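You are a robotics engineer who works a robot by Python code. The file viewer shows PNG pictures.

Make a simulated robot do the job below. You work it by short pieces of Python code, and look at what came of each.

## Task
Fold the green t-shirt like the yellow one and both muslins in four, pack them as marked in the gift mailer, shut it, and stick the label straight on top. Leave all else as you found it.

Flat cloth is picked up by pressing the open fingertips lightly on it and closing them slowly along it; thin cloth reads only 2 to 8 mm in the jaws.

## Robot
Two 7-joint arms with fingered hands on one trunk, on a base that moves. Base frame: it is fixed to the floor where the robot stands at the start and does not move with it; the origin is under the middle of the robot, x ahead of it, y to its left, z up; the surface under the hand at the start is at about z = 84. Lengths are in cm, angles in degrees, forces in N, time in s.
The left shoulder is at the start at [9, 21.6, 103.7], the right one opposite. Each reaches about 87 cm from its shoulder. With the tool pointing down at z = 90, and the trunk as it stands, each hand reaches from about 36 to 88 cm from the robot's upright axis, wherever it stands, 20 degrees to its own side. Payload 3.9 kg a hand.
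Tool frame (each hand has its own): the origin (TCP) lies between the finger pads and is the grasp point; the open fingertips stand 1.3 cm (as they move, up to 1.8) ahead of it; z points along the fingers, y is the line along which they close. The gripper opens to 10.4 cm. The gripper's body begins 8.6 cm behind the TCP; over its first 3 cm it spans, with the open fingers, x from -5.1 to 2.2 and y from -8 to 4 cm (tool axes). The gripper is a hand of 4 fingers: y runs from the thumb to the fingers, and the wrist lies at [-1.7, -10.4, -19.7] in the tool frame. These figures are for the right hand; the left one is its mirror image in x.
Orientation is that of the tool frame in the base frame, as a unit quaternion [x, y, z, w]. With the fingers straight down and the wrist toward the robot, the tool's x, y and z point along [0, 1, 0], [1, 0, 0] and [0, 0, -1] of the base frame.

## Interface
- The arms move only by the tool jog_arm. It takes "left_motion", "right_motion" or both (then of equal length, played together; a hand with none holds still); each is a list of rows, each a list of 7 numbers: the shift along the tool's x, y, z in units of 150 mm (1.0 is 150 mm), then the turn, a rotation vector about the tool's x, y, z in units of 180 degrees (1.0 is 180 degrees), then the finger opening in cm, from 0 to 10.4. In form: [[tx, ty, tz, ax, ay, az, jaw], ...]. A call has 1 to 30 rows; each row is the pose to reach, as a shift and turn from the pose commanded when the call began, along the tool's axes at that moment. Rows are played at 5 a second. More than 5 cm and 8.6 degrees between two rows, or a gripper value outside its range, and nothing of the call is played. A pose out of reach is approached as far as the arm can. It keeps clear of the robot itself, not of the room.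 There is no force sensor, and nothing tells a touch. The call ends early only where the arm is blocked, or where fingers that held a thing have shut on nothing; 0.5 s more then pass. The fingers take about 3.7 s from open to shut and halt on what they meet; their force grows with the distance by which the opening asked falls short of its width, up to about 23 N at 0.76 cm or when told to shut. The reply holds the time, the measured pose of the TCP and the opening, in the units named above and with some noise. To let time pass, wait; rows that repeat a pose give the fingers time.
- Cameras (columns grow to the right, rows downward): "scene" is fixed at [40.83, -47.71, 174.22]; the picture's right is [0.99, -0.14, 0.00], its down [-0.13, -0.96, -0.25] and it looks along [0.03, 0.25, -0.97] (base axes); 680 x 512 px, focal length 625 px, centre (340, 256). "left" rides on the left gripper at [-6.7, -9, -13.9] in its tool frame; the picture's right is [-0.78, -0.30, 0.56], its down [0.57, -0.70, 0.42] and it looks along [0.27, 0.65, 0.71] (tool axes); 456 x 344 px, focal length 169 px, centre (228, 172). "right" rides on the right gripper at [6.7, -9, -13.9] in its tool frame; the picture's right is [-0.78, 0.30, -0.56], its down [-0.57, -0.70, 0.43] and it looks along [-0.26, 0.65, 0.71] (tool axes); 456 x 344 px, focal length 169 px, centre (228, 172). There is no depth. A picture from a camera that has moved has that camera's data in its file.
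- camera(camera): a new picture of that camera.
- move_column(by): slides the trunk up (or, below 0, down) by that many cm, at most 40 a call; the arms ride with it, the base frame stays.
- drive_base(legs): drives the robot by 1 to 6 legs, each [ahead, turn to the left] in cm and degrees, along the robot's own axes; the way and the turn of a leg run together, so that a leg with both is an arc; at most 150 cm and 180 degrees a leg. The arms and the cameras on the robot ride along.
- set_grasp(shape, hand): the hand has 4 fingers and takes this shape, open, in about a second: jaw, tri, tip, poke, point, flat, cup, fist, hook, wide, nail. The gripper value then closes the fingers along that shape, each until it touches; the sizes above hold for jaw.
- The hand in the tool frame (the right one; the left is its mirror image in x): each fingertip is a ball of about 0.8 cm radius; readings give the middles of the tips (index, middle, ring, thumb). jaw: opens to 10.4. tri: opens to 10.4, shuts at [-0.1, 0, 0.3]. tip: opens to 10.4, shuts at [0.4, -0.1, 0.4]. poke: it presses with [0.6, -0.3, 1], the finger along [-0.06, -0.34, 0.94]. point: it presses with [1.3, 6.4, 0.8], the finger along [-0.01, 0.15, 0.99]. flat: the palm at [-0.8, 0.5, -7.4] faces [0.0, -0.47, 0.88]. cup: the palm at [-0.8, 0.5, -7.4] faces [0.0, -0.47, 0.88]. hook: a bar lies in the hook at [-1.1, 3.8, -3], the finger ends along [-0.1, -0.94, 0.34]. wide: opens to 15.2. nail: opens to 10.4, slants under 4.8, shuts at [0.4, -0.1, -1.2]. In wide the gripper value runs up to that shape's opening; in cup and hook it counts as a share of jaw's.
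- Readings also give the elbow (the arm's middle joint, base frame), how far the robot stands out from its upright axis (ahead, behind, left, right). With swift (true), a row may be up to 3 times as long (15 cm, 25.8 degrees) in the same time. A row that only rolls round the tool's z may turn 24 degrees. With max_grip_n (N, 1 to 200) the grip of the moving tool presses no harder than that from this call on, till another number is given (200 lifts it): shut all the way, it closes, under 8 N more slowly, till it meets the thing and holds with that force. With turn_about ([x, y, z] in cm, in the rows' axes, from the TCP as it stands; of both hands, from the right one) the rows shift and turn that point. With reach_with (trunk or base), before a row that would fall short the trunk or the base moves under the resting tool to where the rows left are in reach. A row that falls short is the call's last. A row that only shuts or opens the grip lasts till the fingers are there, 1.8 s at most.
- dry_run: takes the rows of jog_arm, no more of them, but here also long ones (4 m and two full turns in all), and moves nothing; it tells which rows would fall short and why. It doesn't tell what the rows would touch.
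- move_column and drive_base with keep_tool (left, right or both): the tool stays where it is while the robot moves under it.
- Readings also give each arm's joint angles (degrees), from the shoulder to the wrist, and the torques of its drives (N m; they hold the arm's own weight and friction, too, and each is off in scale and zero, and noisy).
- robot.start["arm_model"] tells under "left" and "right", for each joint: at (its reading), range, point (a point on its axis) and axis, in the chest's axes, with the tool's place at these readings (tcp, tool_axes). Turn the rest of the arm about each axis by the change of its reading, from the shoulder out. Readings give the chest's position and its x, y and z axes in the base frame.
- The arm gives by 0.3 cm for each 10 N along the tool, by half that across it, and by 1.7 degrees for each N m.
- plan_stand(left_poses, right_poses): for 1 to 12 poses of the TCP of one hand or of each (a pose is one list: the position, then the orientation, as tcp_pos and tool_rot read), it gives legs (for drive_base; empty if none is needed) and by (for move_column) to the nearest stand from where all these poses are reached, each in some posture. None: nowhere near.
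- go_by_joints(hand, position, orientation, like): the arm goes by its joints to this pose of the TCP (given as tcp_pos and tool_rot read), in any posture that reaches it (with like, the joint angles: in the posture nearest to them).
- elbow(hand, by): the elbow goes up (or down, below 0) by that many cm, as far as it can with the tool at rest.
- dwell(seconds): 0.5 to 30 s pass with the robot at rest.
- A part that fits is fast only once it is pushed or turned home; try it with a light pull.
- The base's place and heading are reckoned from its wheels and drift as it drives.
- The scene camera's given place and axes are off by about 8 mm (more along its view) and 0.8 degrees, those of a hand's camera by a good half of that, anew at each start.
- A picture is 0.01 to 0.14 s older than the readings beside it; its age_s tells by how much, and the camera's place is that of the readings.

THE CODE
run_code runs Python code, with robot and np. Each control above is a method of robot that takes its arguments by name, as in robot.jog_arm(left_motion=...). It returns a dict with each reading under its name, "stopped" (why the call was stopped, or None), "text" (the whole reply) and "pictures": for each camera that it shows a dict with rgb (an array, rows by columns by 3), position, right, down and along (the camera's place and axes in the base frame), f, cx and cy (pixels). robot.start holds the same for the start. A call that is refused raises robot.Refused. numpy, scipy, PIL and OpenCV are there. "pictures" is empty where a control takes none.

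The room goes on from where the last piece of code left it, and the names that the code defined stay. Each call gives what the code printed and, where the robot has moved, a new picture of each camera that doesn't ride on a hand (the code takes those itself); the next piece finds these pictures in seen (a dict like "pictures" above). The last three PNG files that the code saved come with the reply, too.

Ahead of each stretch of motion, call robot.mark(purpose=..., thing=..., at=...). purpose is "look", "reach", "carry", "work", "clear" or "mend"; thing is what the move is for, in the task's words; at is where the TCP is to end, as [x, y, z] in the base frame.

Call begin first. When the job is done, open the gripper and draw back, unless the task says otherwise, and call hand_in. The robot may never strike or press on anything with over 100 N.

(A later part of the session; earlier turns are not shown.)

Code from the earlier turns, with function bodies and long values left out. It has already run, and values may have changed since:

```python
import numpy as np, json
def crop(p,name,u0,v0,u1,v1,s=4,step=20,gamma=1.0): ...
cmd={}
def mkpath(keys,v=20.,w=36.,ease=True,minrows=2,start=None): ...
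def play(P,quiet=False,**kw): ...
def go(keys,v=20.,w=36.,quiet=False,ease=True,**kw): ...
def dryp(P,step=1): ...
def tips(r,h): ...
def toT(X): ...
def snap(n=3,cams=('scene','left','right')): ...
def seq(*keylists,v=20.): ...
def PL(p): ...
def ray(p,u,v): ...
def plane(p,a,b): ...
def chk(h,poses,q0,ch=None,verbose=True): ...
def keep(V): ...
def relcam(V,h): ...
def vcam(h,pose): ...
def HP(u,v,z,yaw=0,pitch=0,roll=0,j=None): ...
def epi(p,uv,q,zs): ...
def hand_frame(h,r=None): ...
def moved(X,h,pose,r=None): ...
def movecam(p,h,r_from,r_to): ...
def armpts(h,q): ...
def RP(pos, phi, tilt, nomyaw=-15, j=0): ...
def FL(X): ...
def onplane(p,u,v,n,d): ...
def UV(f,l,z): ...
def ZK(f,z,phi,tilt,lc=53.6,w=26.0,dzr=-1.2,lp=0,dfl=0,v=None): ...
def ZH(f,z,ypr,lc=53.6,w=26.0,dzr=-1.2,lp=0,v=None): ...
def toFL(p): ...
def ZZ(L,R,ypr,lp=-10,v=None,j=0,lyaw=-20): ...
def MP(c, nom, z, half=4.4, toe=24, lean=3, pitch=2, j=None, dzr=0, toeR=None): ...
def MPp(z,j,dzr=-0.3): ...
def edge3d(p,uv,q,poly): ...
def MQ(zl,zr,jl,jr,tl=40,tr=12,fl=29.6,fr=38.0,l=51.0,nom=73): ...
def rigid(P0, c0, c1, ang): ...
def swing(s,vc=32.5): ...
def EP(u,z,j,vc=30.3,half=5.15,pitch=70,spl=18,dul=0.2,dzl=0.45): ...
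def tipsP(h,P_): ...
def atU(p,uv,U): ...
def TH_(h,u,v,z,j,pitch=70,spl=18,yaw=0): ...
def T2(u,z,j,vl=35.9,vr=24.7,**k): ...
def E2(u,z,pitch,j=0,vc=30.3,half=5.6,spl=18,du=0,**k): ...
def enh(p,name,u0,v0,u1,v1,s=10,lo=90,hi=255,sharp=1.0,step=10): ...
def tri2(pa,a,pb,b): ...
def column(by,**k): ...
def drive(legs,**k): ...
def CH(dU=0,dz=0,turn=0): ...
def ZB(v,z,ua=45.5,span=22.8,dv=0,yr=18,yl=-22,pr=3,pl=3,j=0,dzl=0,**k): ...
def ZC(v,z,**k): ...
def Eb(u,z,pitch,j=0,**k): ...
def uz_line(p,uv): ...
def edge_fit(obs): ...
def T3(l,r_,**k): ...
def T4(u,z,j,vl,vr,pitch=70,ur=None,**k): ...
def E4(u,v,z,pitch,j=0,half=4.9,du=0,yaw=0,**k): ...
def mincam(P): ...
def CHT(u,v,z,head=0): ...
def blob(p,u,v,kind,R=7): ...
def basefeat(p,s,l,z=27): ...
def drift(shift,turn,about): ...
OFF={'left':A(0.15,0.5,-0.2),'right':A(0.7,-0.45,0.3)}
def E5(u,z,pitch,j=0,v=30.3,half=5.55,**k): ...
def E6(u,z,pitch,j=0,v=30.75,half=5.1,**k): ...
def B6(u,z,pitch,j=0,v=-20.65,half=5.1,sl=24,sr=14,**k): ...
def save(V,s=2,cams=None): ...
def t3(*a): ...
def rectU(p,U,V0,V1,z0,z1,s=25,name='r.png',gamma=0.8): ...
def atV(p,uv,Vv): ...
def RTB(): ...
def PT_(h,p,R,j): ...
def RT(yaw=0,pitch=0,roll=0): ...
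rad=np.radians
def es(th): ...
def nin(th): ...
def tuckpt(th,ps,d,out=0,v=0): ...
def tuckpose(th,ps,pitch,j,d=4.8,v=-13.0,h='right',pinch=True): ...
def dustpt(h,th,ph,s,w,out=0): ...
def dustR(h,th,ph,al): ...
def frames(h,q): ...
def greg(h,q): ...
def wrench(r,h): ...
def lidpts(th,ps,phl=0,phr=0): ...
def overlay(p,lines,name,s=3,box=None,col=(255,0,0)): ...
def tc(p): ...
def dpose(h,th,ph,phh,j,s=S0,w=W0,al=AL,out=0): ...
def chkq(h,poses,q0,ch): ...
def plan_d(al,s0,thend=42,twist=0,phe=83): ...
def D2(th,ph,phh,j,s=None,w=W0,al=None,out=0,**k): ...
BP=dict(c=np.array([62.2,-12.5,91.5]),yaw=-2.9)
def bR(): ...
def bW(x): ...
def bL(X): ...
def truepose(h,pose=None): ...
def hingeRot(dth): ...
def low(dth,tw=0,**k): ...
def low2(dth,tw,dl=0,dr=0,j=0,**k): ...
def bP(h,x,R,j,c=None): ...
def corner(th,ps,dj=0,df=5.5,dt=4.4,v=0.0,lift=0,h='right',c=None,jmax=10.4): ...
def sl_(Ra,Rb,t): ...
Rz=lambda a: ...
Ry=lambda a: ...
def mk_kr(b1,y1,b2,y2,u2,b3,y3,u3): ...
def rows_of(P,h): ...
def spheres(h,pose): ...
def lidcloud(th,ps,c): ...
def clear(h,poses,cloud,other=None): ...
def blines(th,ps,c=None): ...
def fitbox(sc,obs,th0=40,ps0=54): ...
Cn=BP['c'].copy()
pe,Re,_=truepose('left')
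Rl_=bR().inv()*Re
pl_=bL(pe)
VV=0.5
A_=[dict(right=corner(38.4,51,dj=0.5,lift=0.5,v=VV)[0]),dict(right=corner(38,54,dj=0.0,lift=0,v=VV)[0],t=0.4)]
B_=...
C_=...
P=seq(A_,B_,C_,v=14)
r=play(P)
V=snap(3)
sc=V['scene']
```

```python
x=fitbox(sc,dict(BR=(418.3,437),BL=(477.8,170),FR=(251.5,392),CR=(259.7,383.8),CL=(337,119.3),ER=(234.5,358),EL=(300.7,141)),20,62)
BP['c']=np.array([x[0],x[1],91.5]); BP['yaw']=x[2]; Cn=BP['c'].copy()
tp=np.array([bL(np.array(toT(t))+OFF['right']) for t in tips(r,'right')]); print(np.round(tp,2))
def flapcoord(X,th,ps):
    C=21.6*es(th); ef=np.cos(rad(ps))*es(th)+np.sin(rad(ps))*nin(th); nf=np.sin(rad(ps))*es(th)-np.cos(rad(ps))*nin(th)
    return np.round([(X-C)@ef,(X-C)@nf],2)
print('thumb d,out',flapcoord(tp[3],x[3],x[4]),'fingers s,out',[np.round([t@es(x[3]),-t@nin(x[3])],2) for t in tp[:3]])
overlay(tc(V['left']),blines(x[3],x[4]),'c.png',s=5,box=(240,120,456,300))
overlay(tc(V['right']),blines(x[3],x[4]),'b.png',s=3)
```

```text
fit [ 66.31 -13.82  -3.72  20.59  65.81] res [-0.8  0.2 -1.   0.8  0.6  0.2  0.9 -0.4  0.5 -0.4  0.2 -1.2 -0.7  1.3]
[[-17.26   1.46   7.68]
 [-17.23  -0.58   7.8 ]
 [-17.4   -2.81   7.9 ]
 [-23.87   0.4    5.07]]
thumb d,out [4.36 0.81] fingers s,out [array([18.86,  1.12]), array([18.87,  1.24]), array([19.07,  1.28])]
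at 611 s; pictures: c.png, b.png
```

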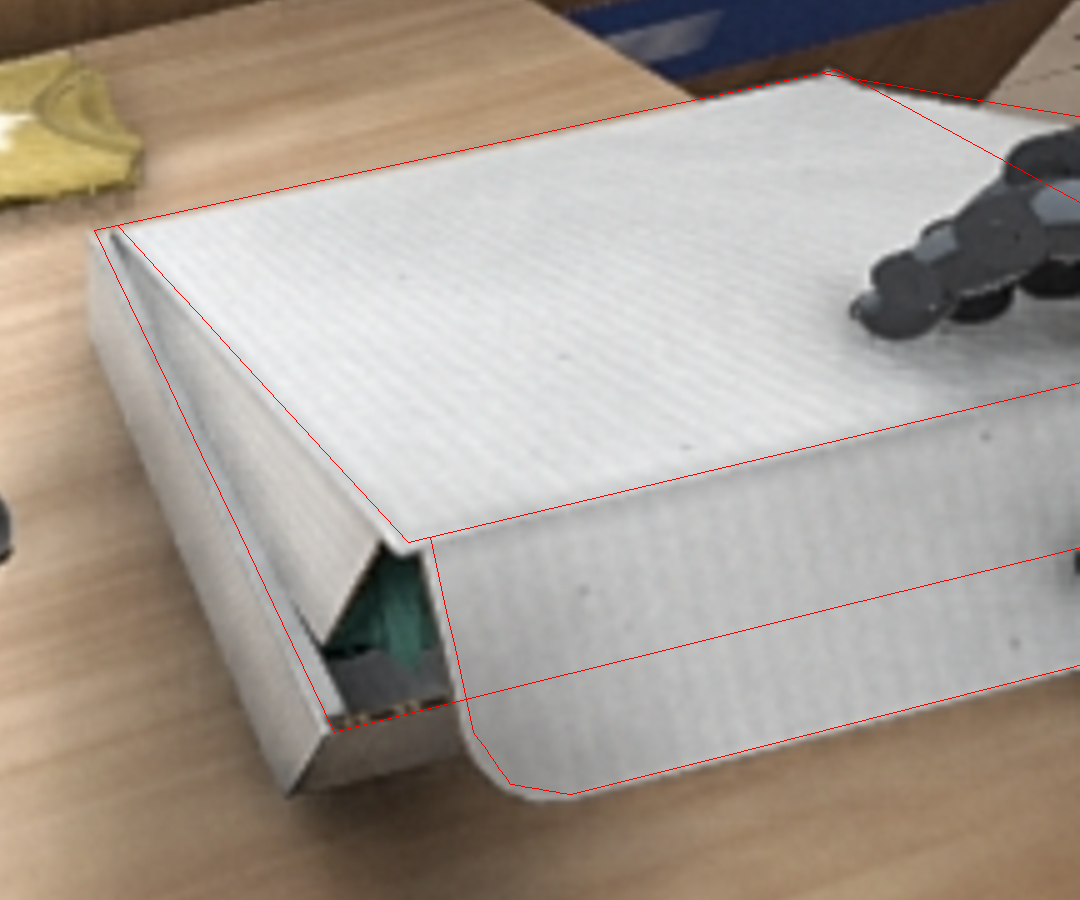

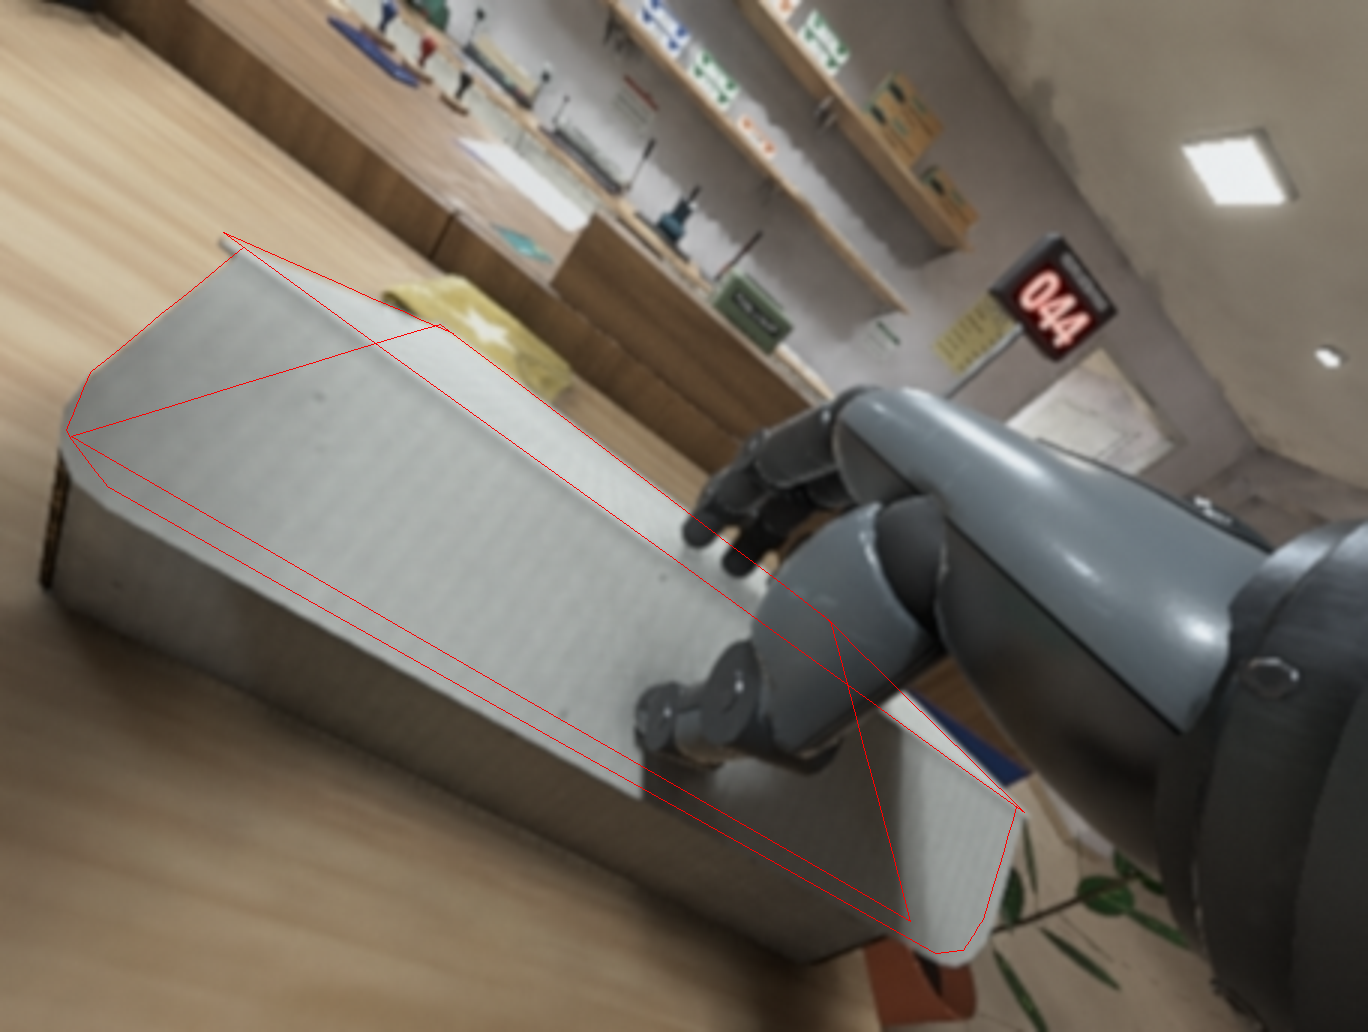

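```python
def thumbpose(th,ps,d,pitch,j=5.5,v=0.4,out=0.81,h='right'):
    C=21.6*es(th); ef=np.cos(rad(ps))*es(th)+np.sin(rad(ps))*nin(th); nf=np.sin(rad(ps))*es(th)-np.cos(rad(ps))*nin(th)
    T=C+d*ef+out*nf+[0,v,0]; R=RT(0,pitch,0); p=T-R.apply([0,-0.85-j/2,0.34])
    F=p+R.apply([0,0.8+j/2,0.4])
    return bP(h,p,R,j),round(F@es(th),2),round(-F@nin(th)-0.95,2)
Rh_=RT(0,10,-20)
def holdpose(dz,j=0): return bP('left',np.array([-1.1,1.5,1.42+dz])-Rh_.apply([0,-0.85-j/2,0.3]),Rh_,j)
kh=[dict(left=bP('left',[-6,14,10.5],RT(2,10,-25),1.2)),dict(left=holdpose(3.0),v=14),dict(left=holdpose(0.6),t=0.6),dict(left=holdpose(-0.5),t=0.6)]
kt=[thumbpose(*a) for a in [(21.8,78,4.25,22),(22.6,92,4.1,24),(23,104,3.98,25),(23,115,3.9,26)]]
print([k[1:] for k in kt])
kt=[dict(right=k[0],t=0.6) for k in kt]
P=seq(kh,kt,v=16); print(len(rows_of(P,'left')),dryp(P)[:200])
print(clear('left',rows_of(P,'left')[::2],lidcloud(21,66,Cn),spheres('right',kt[-1]['right'])))
robot.mark(purpose='reach',thing="gift mailer's back edge",at=[float(x) for x in np.round(kh[-1]['left'][0],1)])
r=go(kh,v=18)
for h in cmd: print(h,wrench(r,h)[0],r[h+'_fingertips'])
V=snap(3); keep(V); sc=V['scene']; save(V,cams=['scene','left'])
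```

```text
[(np.float64(18.07), np.float64(-0.03)), (np.float64(17.31), np.float64(0.08)), (np.float64(16.59), np.float64(0.27)), (np.float64(15.95), np.float64(0.53))]
33 right hand would fall short: row 26, 27, 28, 29, 30 (row 26: the arm would meet the other arm; short by 0.7 cm and 1.0 degrees; another posture of the arm reaches the last pose; with reach_with the ro
[(10.1, 0.0, 19.6), (7.0, 0.0, 16.4), (5.6, 0.0, 14.1), (5.7, 0.0, 11.3), (5.0, 0.0, 6.6), (3.6, 0.0, 4.7), (2.0, 0.0, 3.2), (0.6, 0.0, 1.9), (-0.2, 0.0, 1.3), (-0.4, 0.0, 1.1), (-0.4, 0.0, 1.1), (-0.4, 0.0, 1.1), (-0.4, 0.0, 1.1), (-0.4, 0.0, 1.1), (-0.4, 0.0, 1.1), (-0.4, 0.0, 1.1), (-0.4, 0.0, 1.1)]
left tcp [ 66.01 -12.87  93.24] err [ 0.06 -0.17  0.19] rot [-0.1 -0.3 -0.5] gap 0.0 elbow [ 26.  18. 106.] q [49.2, 28.3, -51.7, 81.8, 27.4, -48.8, 63.5]
t 615.3 stopped None chest [ -5.7  -12.46 121.24]
left [-0.9  0.7  3.7] [[-0.71, 0.57, 0.38], [1.12, 0.33, 0.28], [2.98, 0.48, -0.01], [0.02, -0.38, 0.26]]
right [-1.2 -0.2  0.3] [[0.95, 3.52, 0.44], [-1.09, 3.56, 0.33], [-3.32, 3.41, 0.16], [0.0, -3.6, 0.34]]
at 615 s; pictures: scene, scene.png, left.png
```

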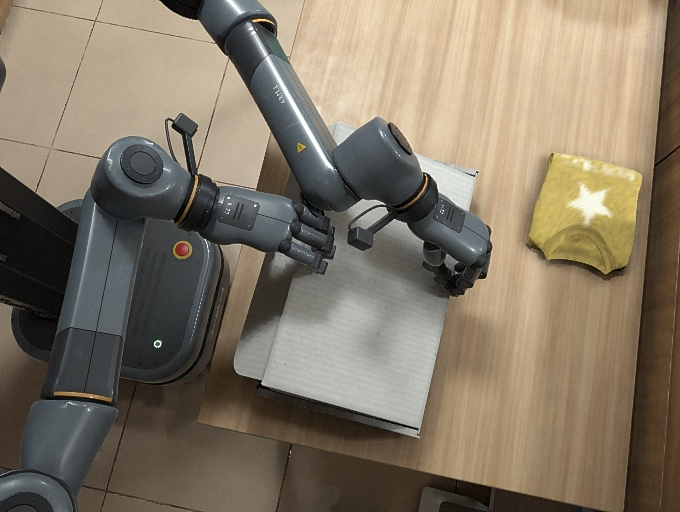

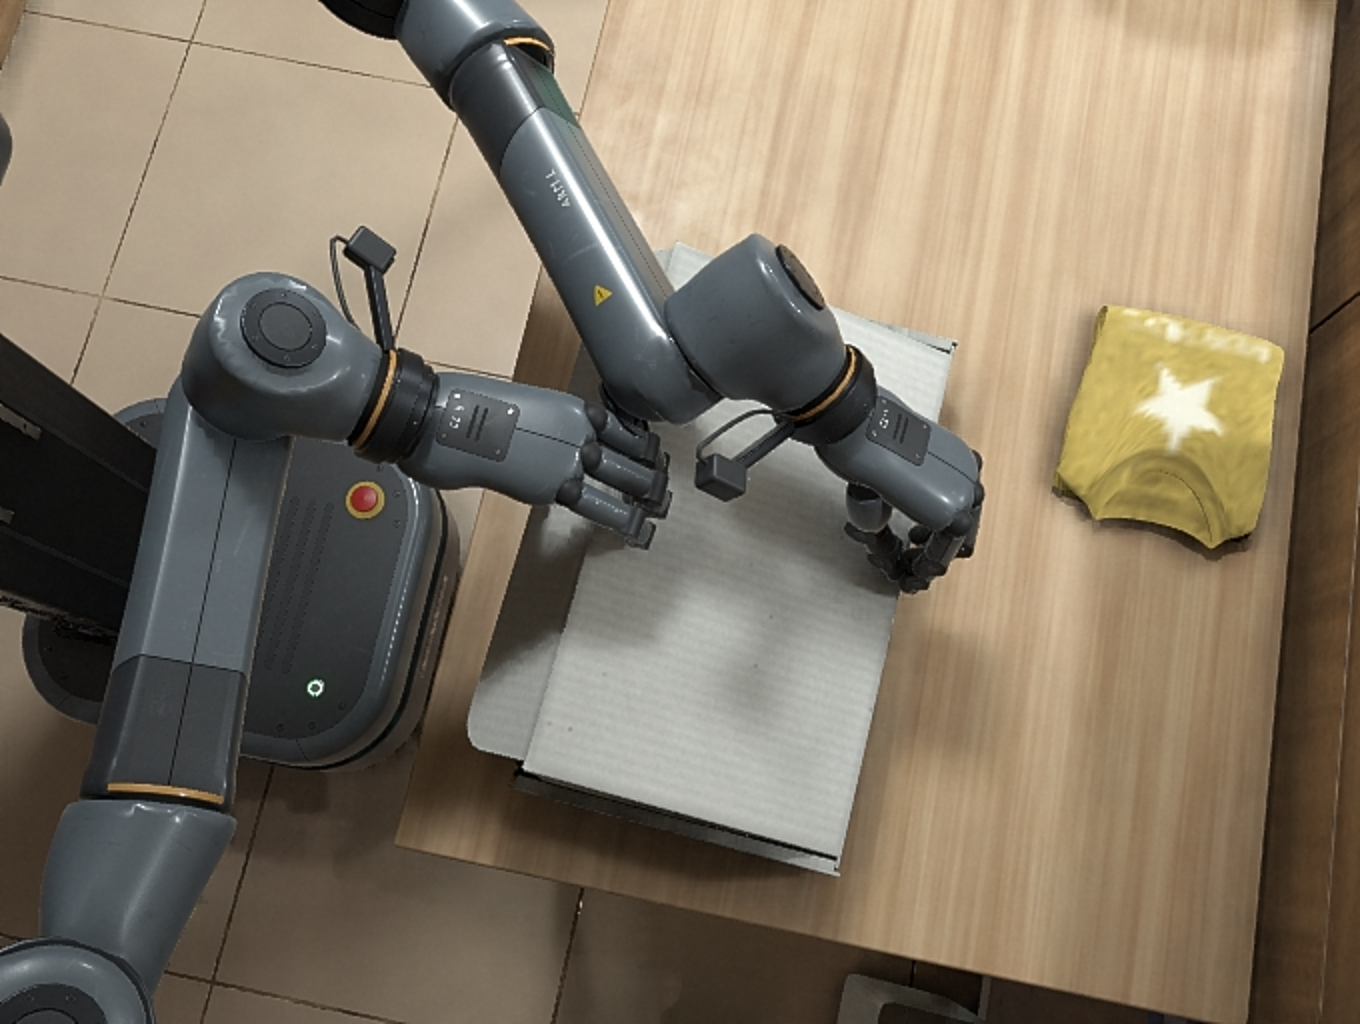

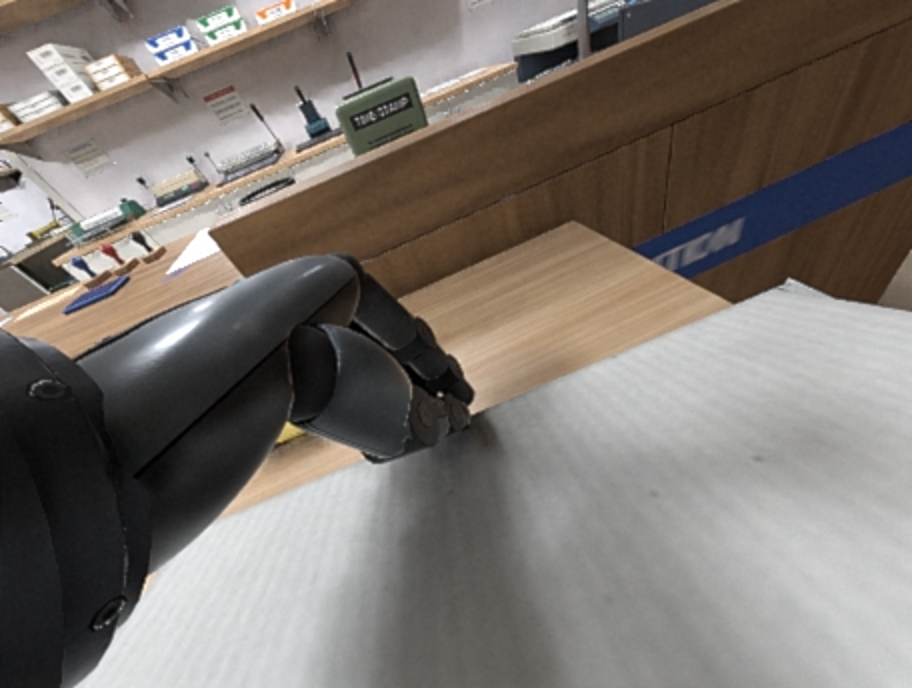

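```python
crop(sc,'a.png',225,340,435,445,s=6,step=10,gamma=0.7)
crop(V['left'],'b.png',170,160,290,260,s=9,step=10,gamma=0.6)
crop(V['right'],'c.png',0,0,456,344,s=3,step=20,gamma=0.8)
print(np.round([bL(np.array(toT(t))+OFF['left']) for t in tips(r,'left')],2))
```

```text
[[ 0.35  0.64  1.53]
 [ 0.19  2.39  0.95]
 [ 0.39  4.24  0.61]
 [-0.57  1.36  1.23]]
at 615 s; pictures: a.png, b.png, c.png
```

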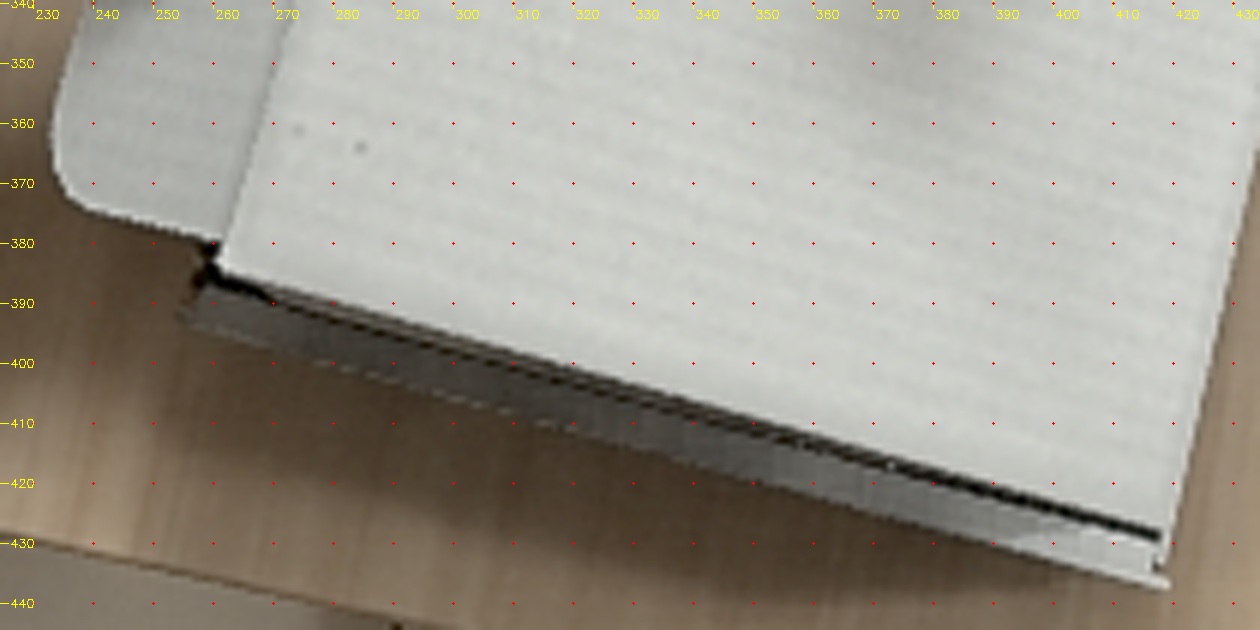

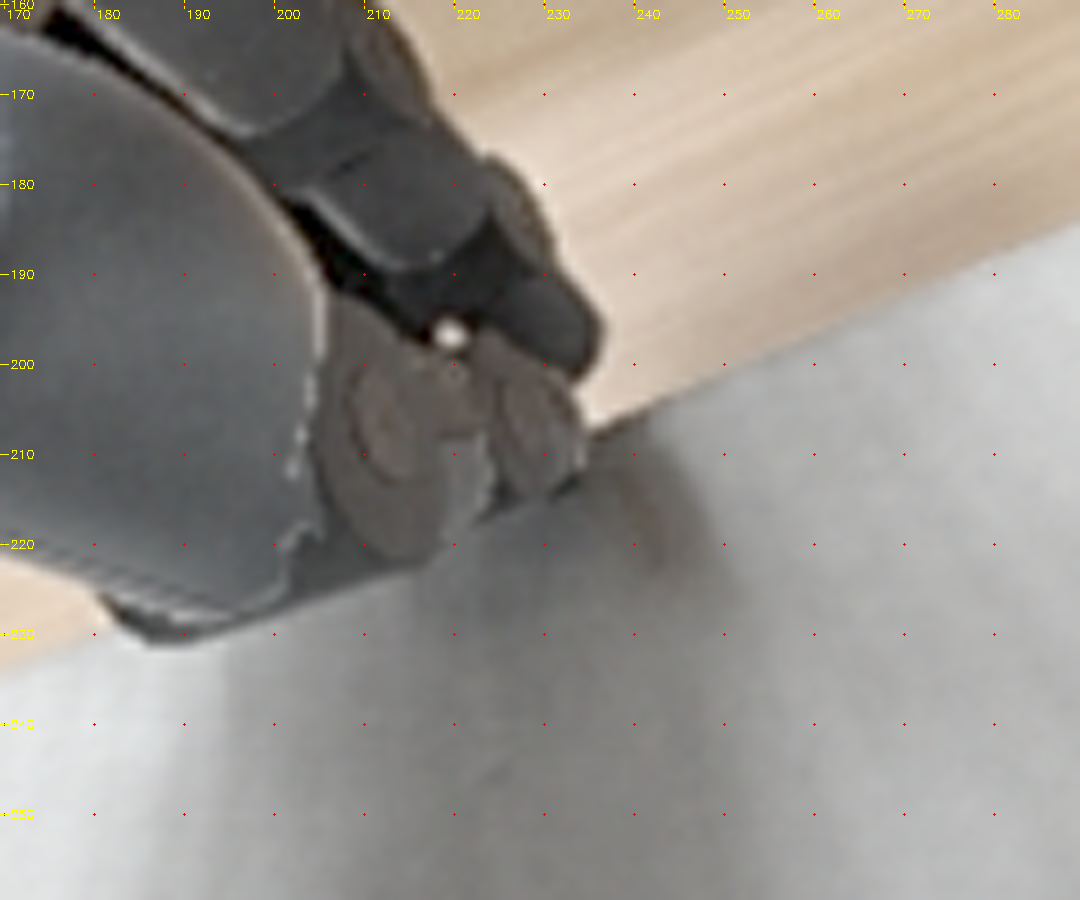

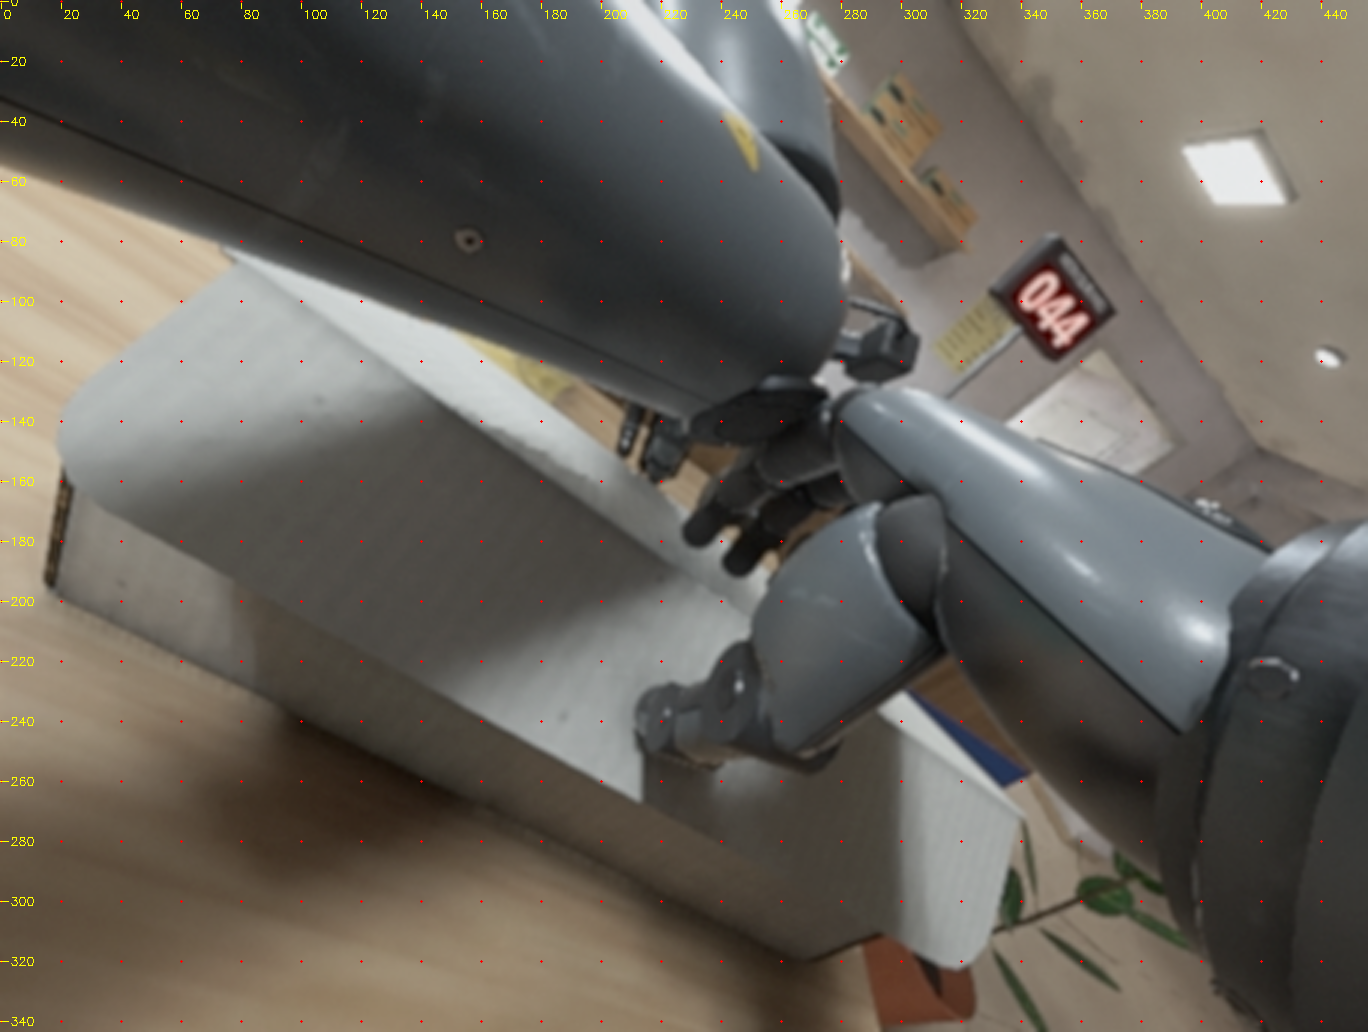

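```python
BP['c']=BP['c']+[0.15,0,0]; Cn=BP['c'].copy()
def holdp(u,z,R): return bP('left',np.array([u,1.7,z])-R.apply([0,-0.38,0.26]),R,0)
Rh2=Rz(-28)*Rh_
kh=[dict(left=holdp(-0.9,1.8,Rz(-6)*Rh_),t=0.4),dict(left=holdp(-1.4,1.8,Rh2),t=0.6),dict(left=holdp(-1.4,0.7,Rh2),t=0.6)]
kt=[dict(right=thumbpose(*a)[0],t=0.6) for a in [(21.6,78,4.25,21.5),(22.3,92,4.1,23),(22.6,104,3.98,24),(22.6,115,3.9,25)]]
P=seq(kh,kt,v=10); d=dryp(P); print(len(rows_of(P,'left')),d[:200])
print(clear('left',rows_of(P,'left')[::3],lidcloud(21,66,Cn),spheres('right',kt[-1]['right'])))
if d.startswith('every'):
    r=go(kh,v=10)
    f=wrench(r,'left')[0]; print(f,r['left_fingertips'])
    if 7<f[2]<30:
        robot.mark(purpose='work',thing="gift mailer's tuck flap",at=[float(x) for x in np.round(kt[-1]['right'][0],1)])
        r=go(kt,v=6)
    for h in cmd: print(h,wrench(r,h)[0],r[h+'_fingertips'])
    V=snap(3); keep(V); sc=V['scene']; save(V,cams=['scene','right'])
```

```text
26 every row is in reach
left fingertips at the last pose, as now bent (base frame): [[57.4, -35.5, 92.7], [58.7, -34.4, 92.1], [60.4, -33.4, 91.8], [57.5, -34.4, 92.5]]
right fingertips at the last pose
[(-0.4, 0.0, 1.2), (0.1, 0.0, 1.6), (-0.0, 0.0, 3.3), (-0.6, 0.0, 2.9), (-0.7, 0.0, 2.7), (-0.7, 0.0, 2.7), (-0.7, 0.0, 2.7), (-0.7, 0.0, 2.7), (-0.7, 0.0, 2.7)]
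left tcp [ 65.45 -12.7   93.28] err [ 0.1  -0.07  0.57] rot [-0.6 -0.2 -0.1] gap 0.0 elbow [ 28.  19. 110.] q [57.0, 32.7, -52.7, 73.8, 72.9, -41.0, 13.8]
t 618.2 stopped None chest [ -5.8  -12.44 121.24]
[-1.   0.8  6.3] [[-0.69, 0.64, 0.46], [1.1, 0.38, 0.4], [2.98, 0.48, -0.01], [0.03, -0.32, 0.06]]
left [-1.   0.8  6.3] [[-0.69, 0.64, 0.46], [1.1, 0.38, 0.4], [2.98, 0.48, -0.01], [0.03, -0.32, 0.06]]
right [-0.8  0.6  0.6] [[0.95, 3.52, 0.44], [-1.09, 3.56, 0.33], [-3.32, 3.41, 0.16], [-0.05, -3.49, 0.31]]
at 618 s; pictures: scene, scene.png, right.png
```

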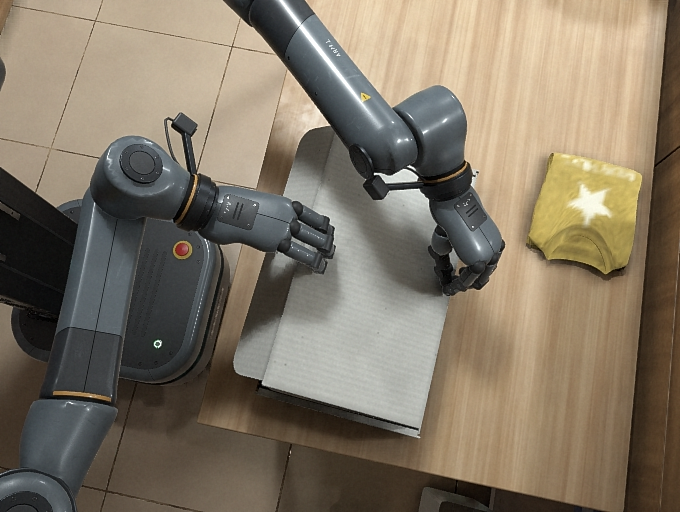

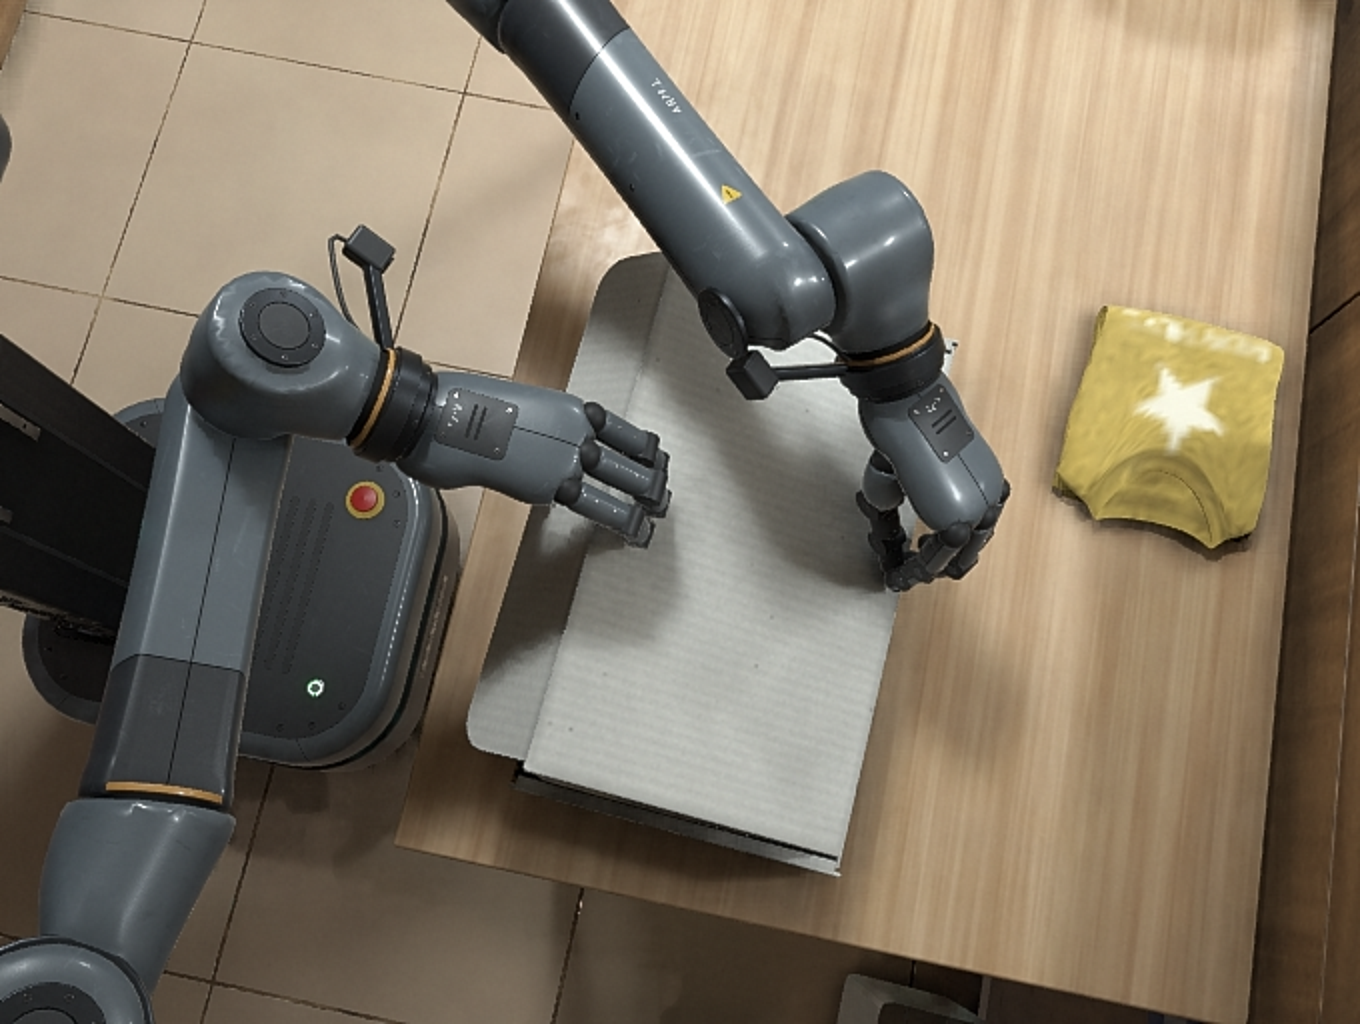

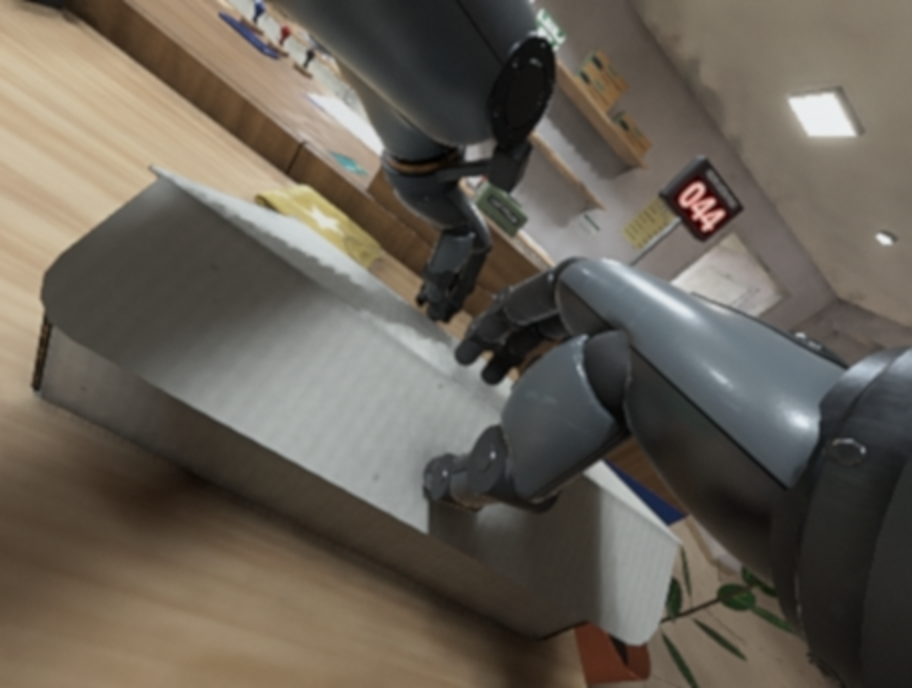

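```python
kt2=[dict(kt[0],left=holdp(-1.5,0.15,Rh2)),dict(kt[1],left=holdp(-1.7,0.05,Rh2))]+kt[2:]
P=mkpath(kt2,v=6); d=dryp(P); print(d[:100])
if d.startswith('every'):
    robot.mark(purpose='work',thing="gift mailer's tuck flap",at=[float(x) for x in np.round(kt[-1]['right'][0],1)])
    r=play(P)
    for h in cmd: print(h,wrench(r,h)[0],r[h+'_fingertips'])
    V=snap(3); keep(V); sc=V['scene']; save(V,cams=['scene','right'])
    crop(sc,'a.png',225,340,435,445,s=6,step=10,gamma=0.7)
    print(np.round([bL(np.array(toT(t))+OFF['right']) for t in tips(r,'right')],2))
```

```text
every row is in reach
left fingertips at the last pose, as now bent (base frame): [[57.2, -35.5, 92.
left tcp [ 65.37 -12.62  93.33] err [ 0.32 -0.01  1.27] rot [-1.1  0.1 -0. ] gap 0.0 elbow [ 28.  19. 110.] q [56.5, 32.9, -52.6, 74.3, 72.2, -40.4, 14.0]
right tcp [ 47.95 -11.78  97.31] err [-0.51  0.06  0.11] rot [ 0.  -0.  -0.1] gap 5.34 elbow [ 28. -47. 113.] q [62.3, 41.7, -85.9, 121.7, 2.4, -92.5, 103.5]
t 621.5 stopped None chest [ -5.96 -12.4  121.25]
left [ 8.6 -1.1 10. ] [[-0.83, 0.54, 0.39], [1.05, 0.49, 0.46], [2.91, -0.03, -0.04], [-0.01, -0.14, 0.01]]
right [-9.8 -0.5  0.6] [[0.95, 3.52, 0.44], [-1.09, 3.56, 0.33], [-3.32, 3.41, 0.16], [0.03, -3.67, 0.22]]
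[[-14.6    1.38   7.39]
 [-14.61  -0.66   7.51]
 [-14.81  -2.89   7.61]
 [-21.21   0.45   4.56]]
at 622 s; pictures: scene, scene.png, right.png, a.png
```

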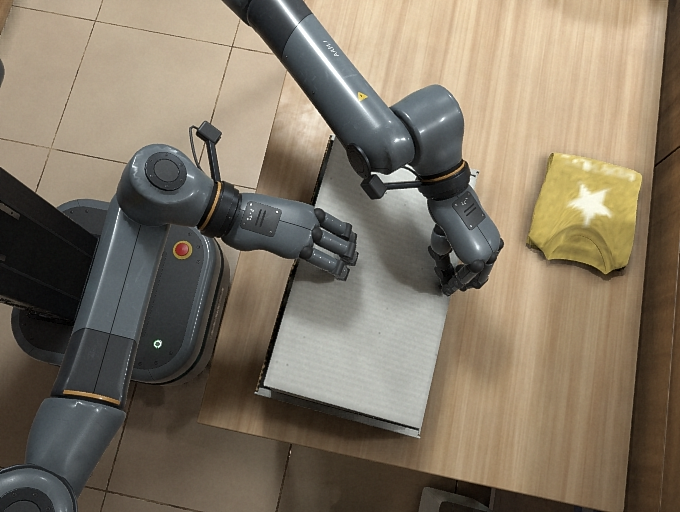

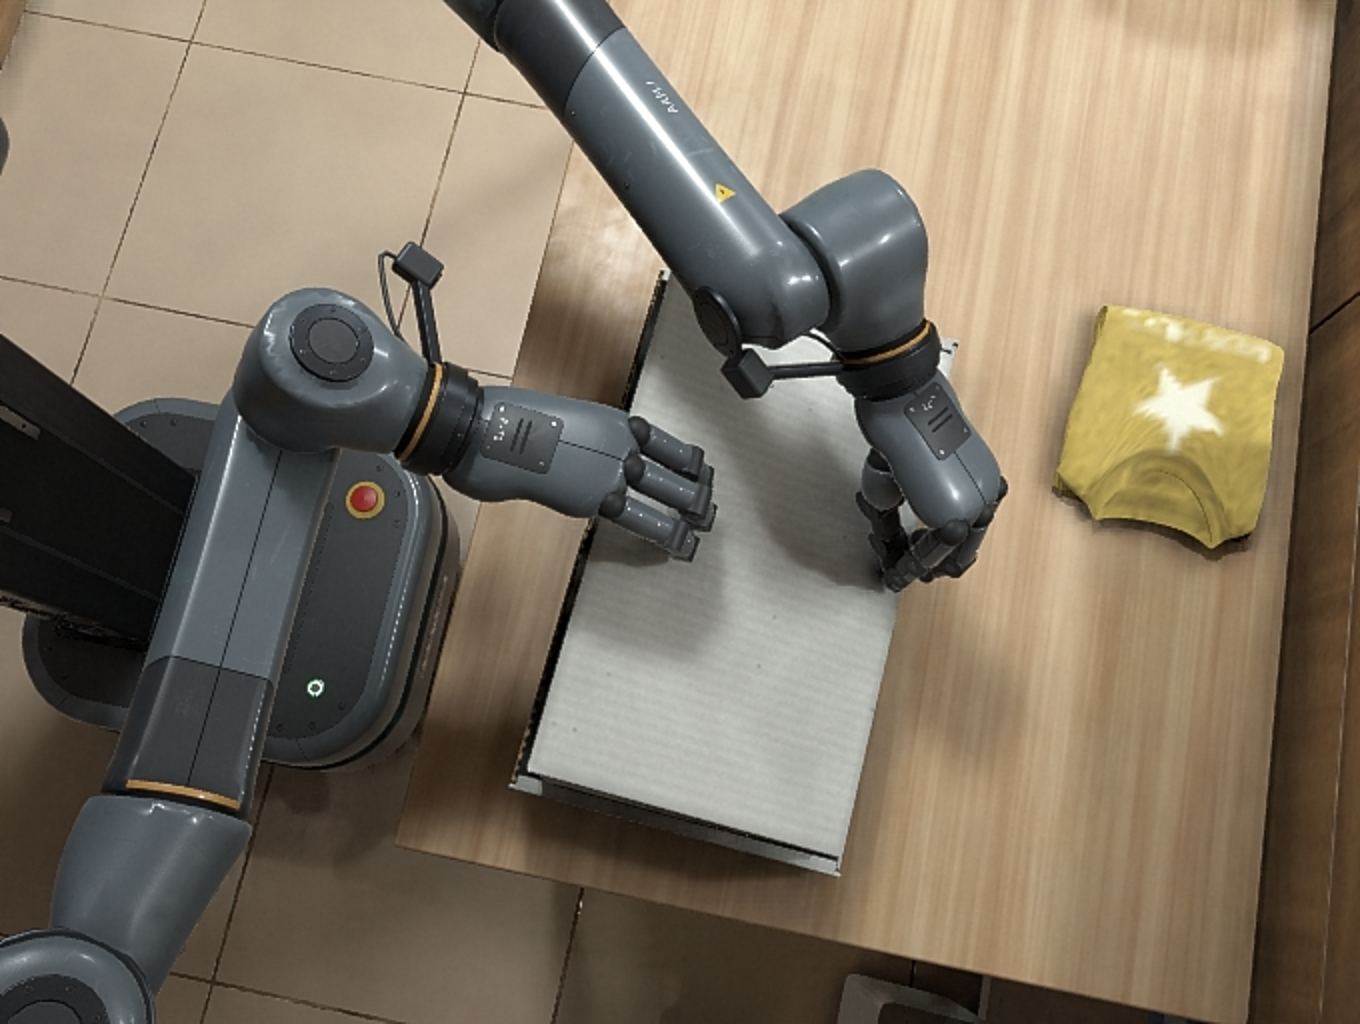

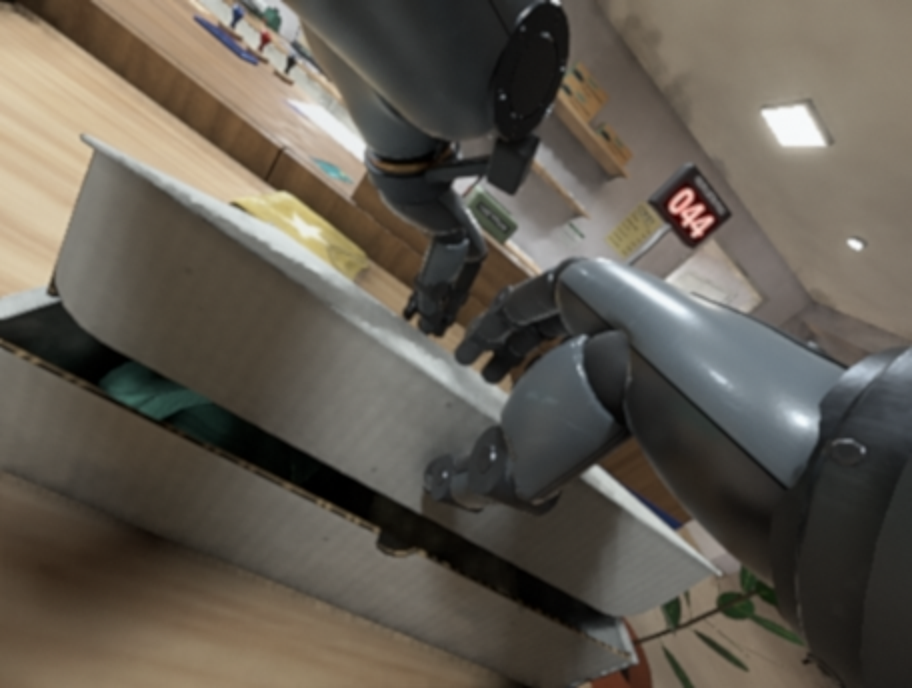

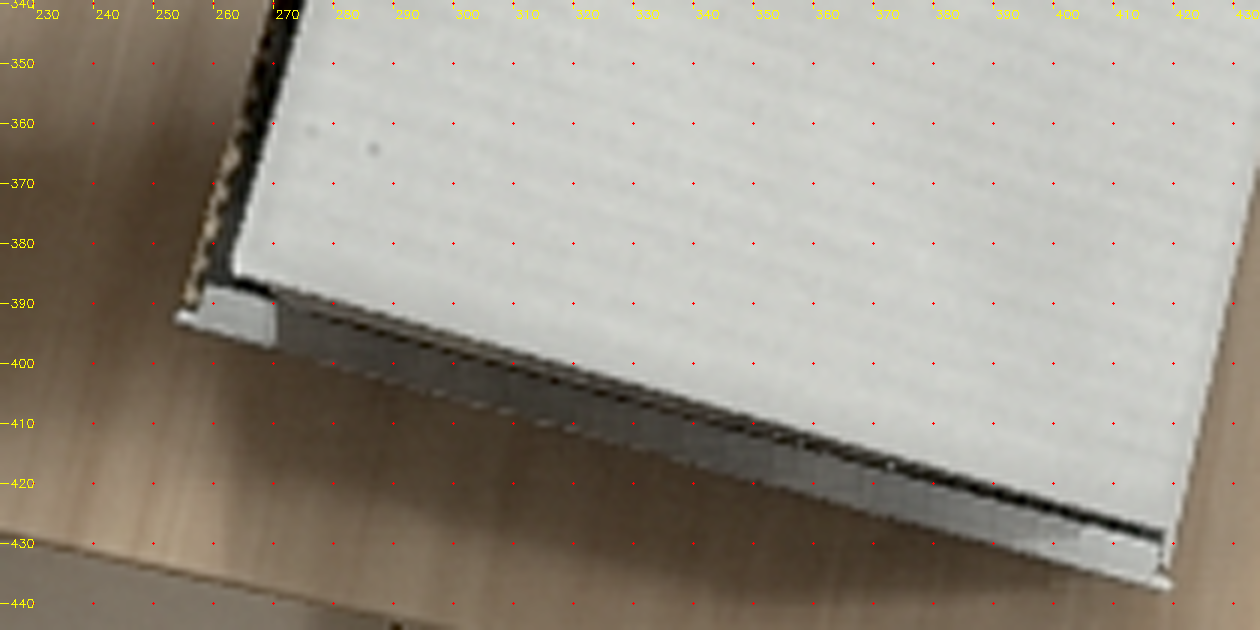

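```python
p0,R0_,_=truepose('right')
def rot_r(d,du=0,j=5.5):
    Rh=hingeRot(d); return PT_('right',BP['c']+Rh.apply(p0-BP['c'])+bR().apply([du,0,0]),hingeRot(d*0.5)*R0_,j)
ki=[dict(right=rot_r(4.5),left=holdp(-1.7,-0.1,Rh2),t=0.6),dict(right=rot_r(9.0,-0.1),left=holdp(-1.7,-0.25,Rh2),t=0.6)]
print(np.round([bL(np.array(toT(t))+OFF['right']) for t in tipsP('right',ki[-1]['right'])],2) if False else '')
X,rr=spheres('right',ki[-1]['right']); print(np.round([bL(q) for q in X[[0,1,10]]],2))
P=mkpath(ki,v=5); d=dryp(P); print(d[:60])
if d.startswith('every'):
    robot.mark(purpose='work',thing="gift mailer's lid",at=[float(x) for x in np.round(ki[-1]['right'][0],1)])
    r=play(P)
    for h in cmd: print(h,wrench(r,h)[0],r[h+'_fingertips'])
    V=snap(3); keep(V); sc=V['scene']; save(V,cams=['scene','right'])
    crop(sc,'a.png',225,340,435,445,s=6,step=10,gamma=0.7)
    print(np.round([bL(np.array(toT(t))+OFF['right']) for t in tips(r,'right')],2))
```

```text
[[-21.35   0.4    1.33]
 [-22.53   0.4    2.62]
 [-15.04   1.2    4.79]]
every row is in reach
left fingertips at the last pose, as n
left tcp [ 65.32 -12.72  93.19] err [ 0.27 -0.11  1.43] rot [-1.4  0.2  0.1] gap 0.0 elbow [ 28.  19. 110.] q [56.4, 32.8, -52.7, 74.4, 71.9, -40.0, 14.0]
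right tcp [ 47.2  -11.76  94.52] err [-0.4   0.02  0.13] rot [ 0.1  0.1 -0.2] gap 5.37 elbow [ 27. -47. 112.] q [60.3, 40.1, -91.6, 119.1, -6.6, -92.7, 107.8]
t 623.8 stopped None chest [ -5.95 -12.43 121.28]
left [ 7.  -1.5 13.4] [[-0.83, 0.54, 0.39], [1.07, 0.35, 0.36], [2.91, -0.03, -0.04], [0.11, -0.31, 0.24]]
right [-7.6 -0.3  2.3] [[0.95, 3.52, 0.44], [-1.09, 3.56, 0.33], [-3.32, 3.41, 0.16], [0.01, -3.53, 0.3]]
[[-15.45   1.35   4.86]
 [-15.46  -0.69   4.98]
 [-15.66  -2.92   5.06]
 [-21.66   0.39   1.53]]
at 624 s; pictures: scene, scene.png, right.png, a.png
```

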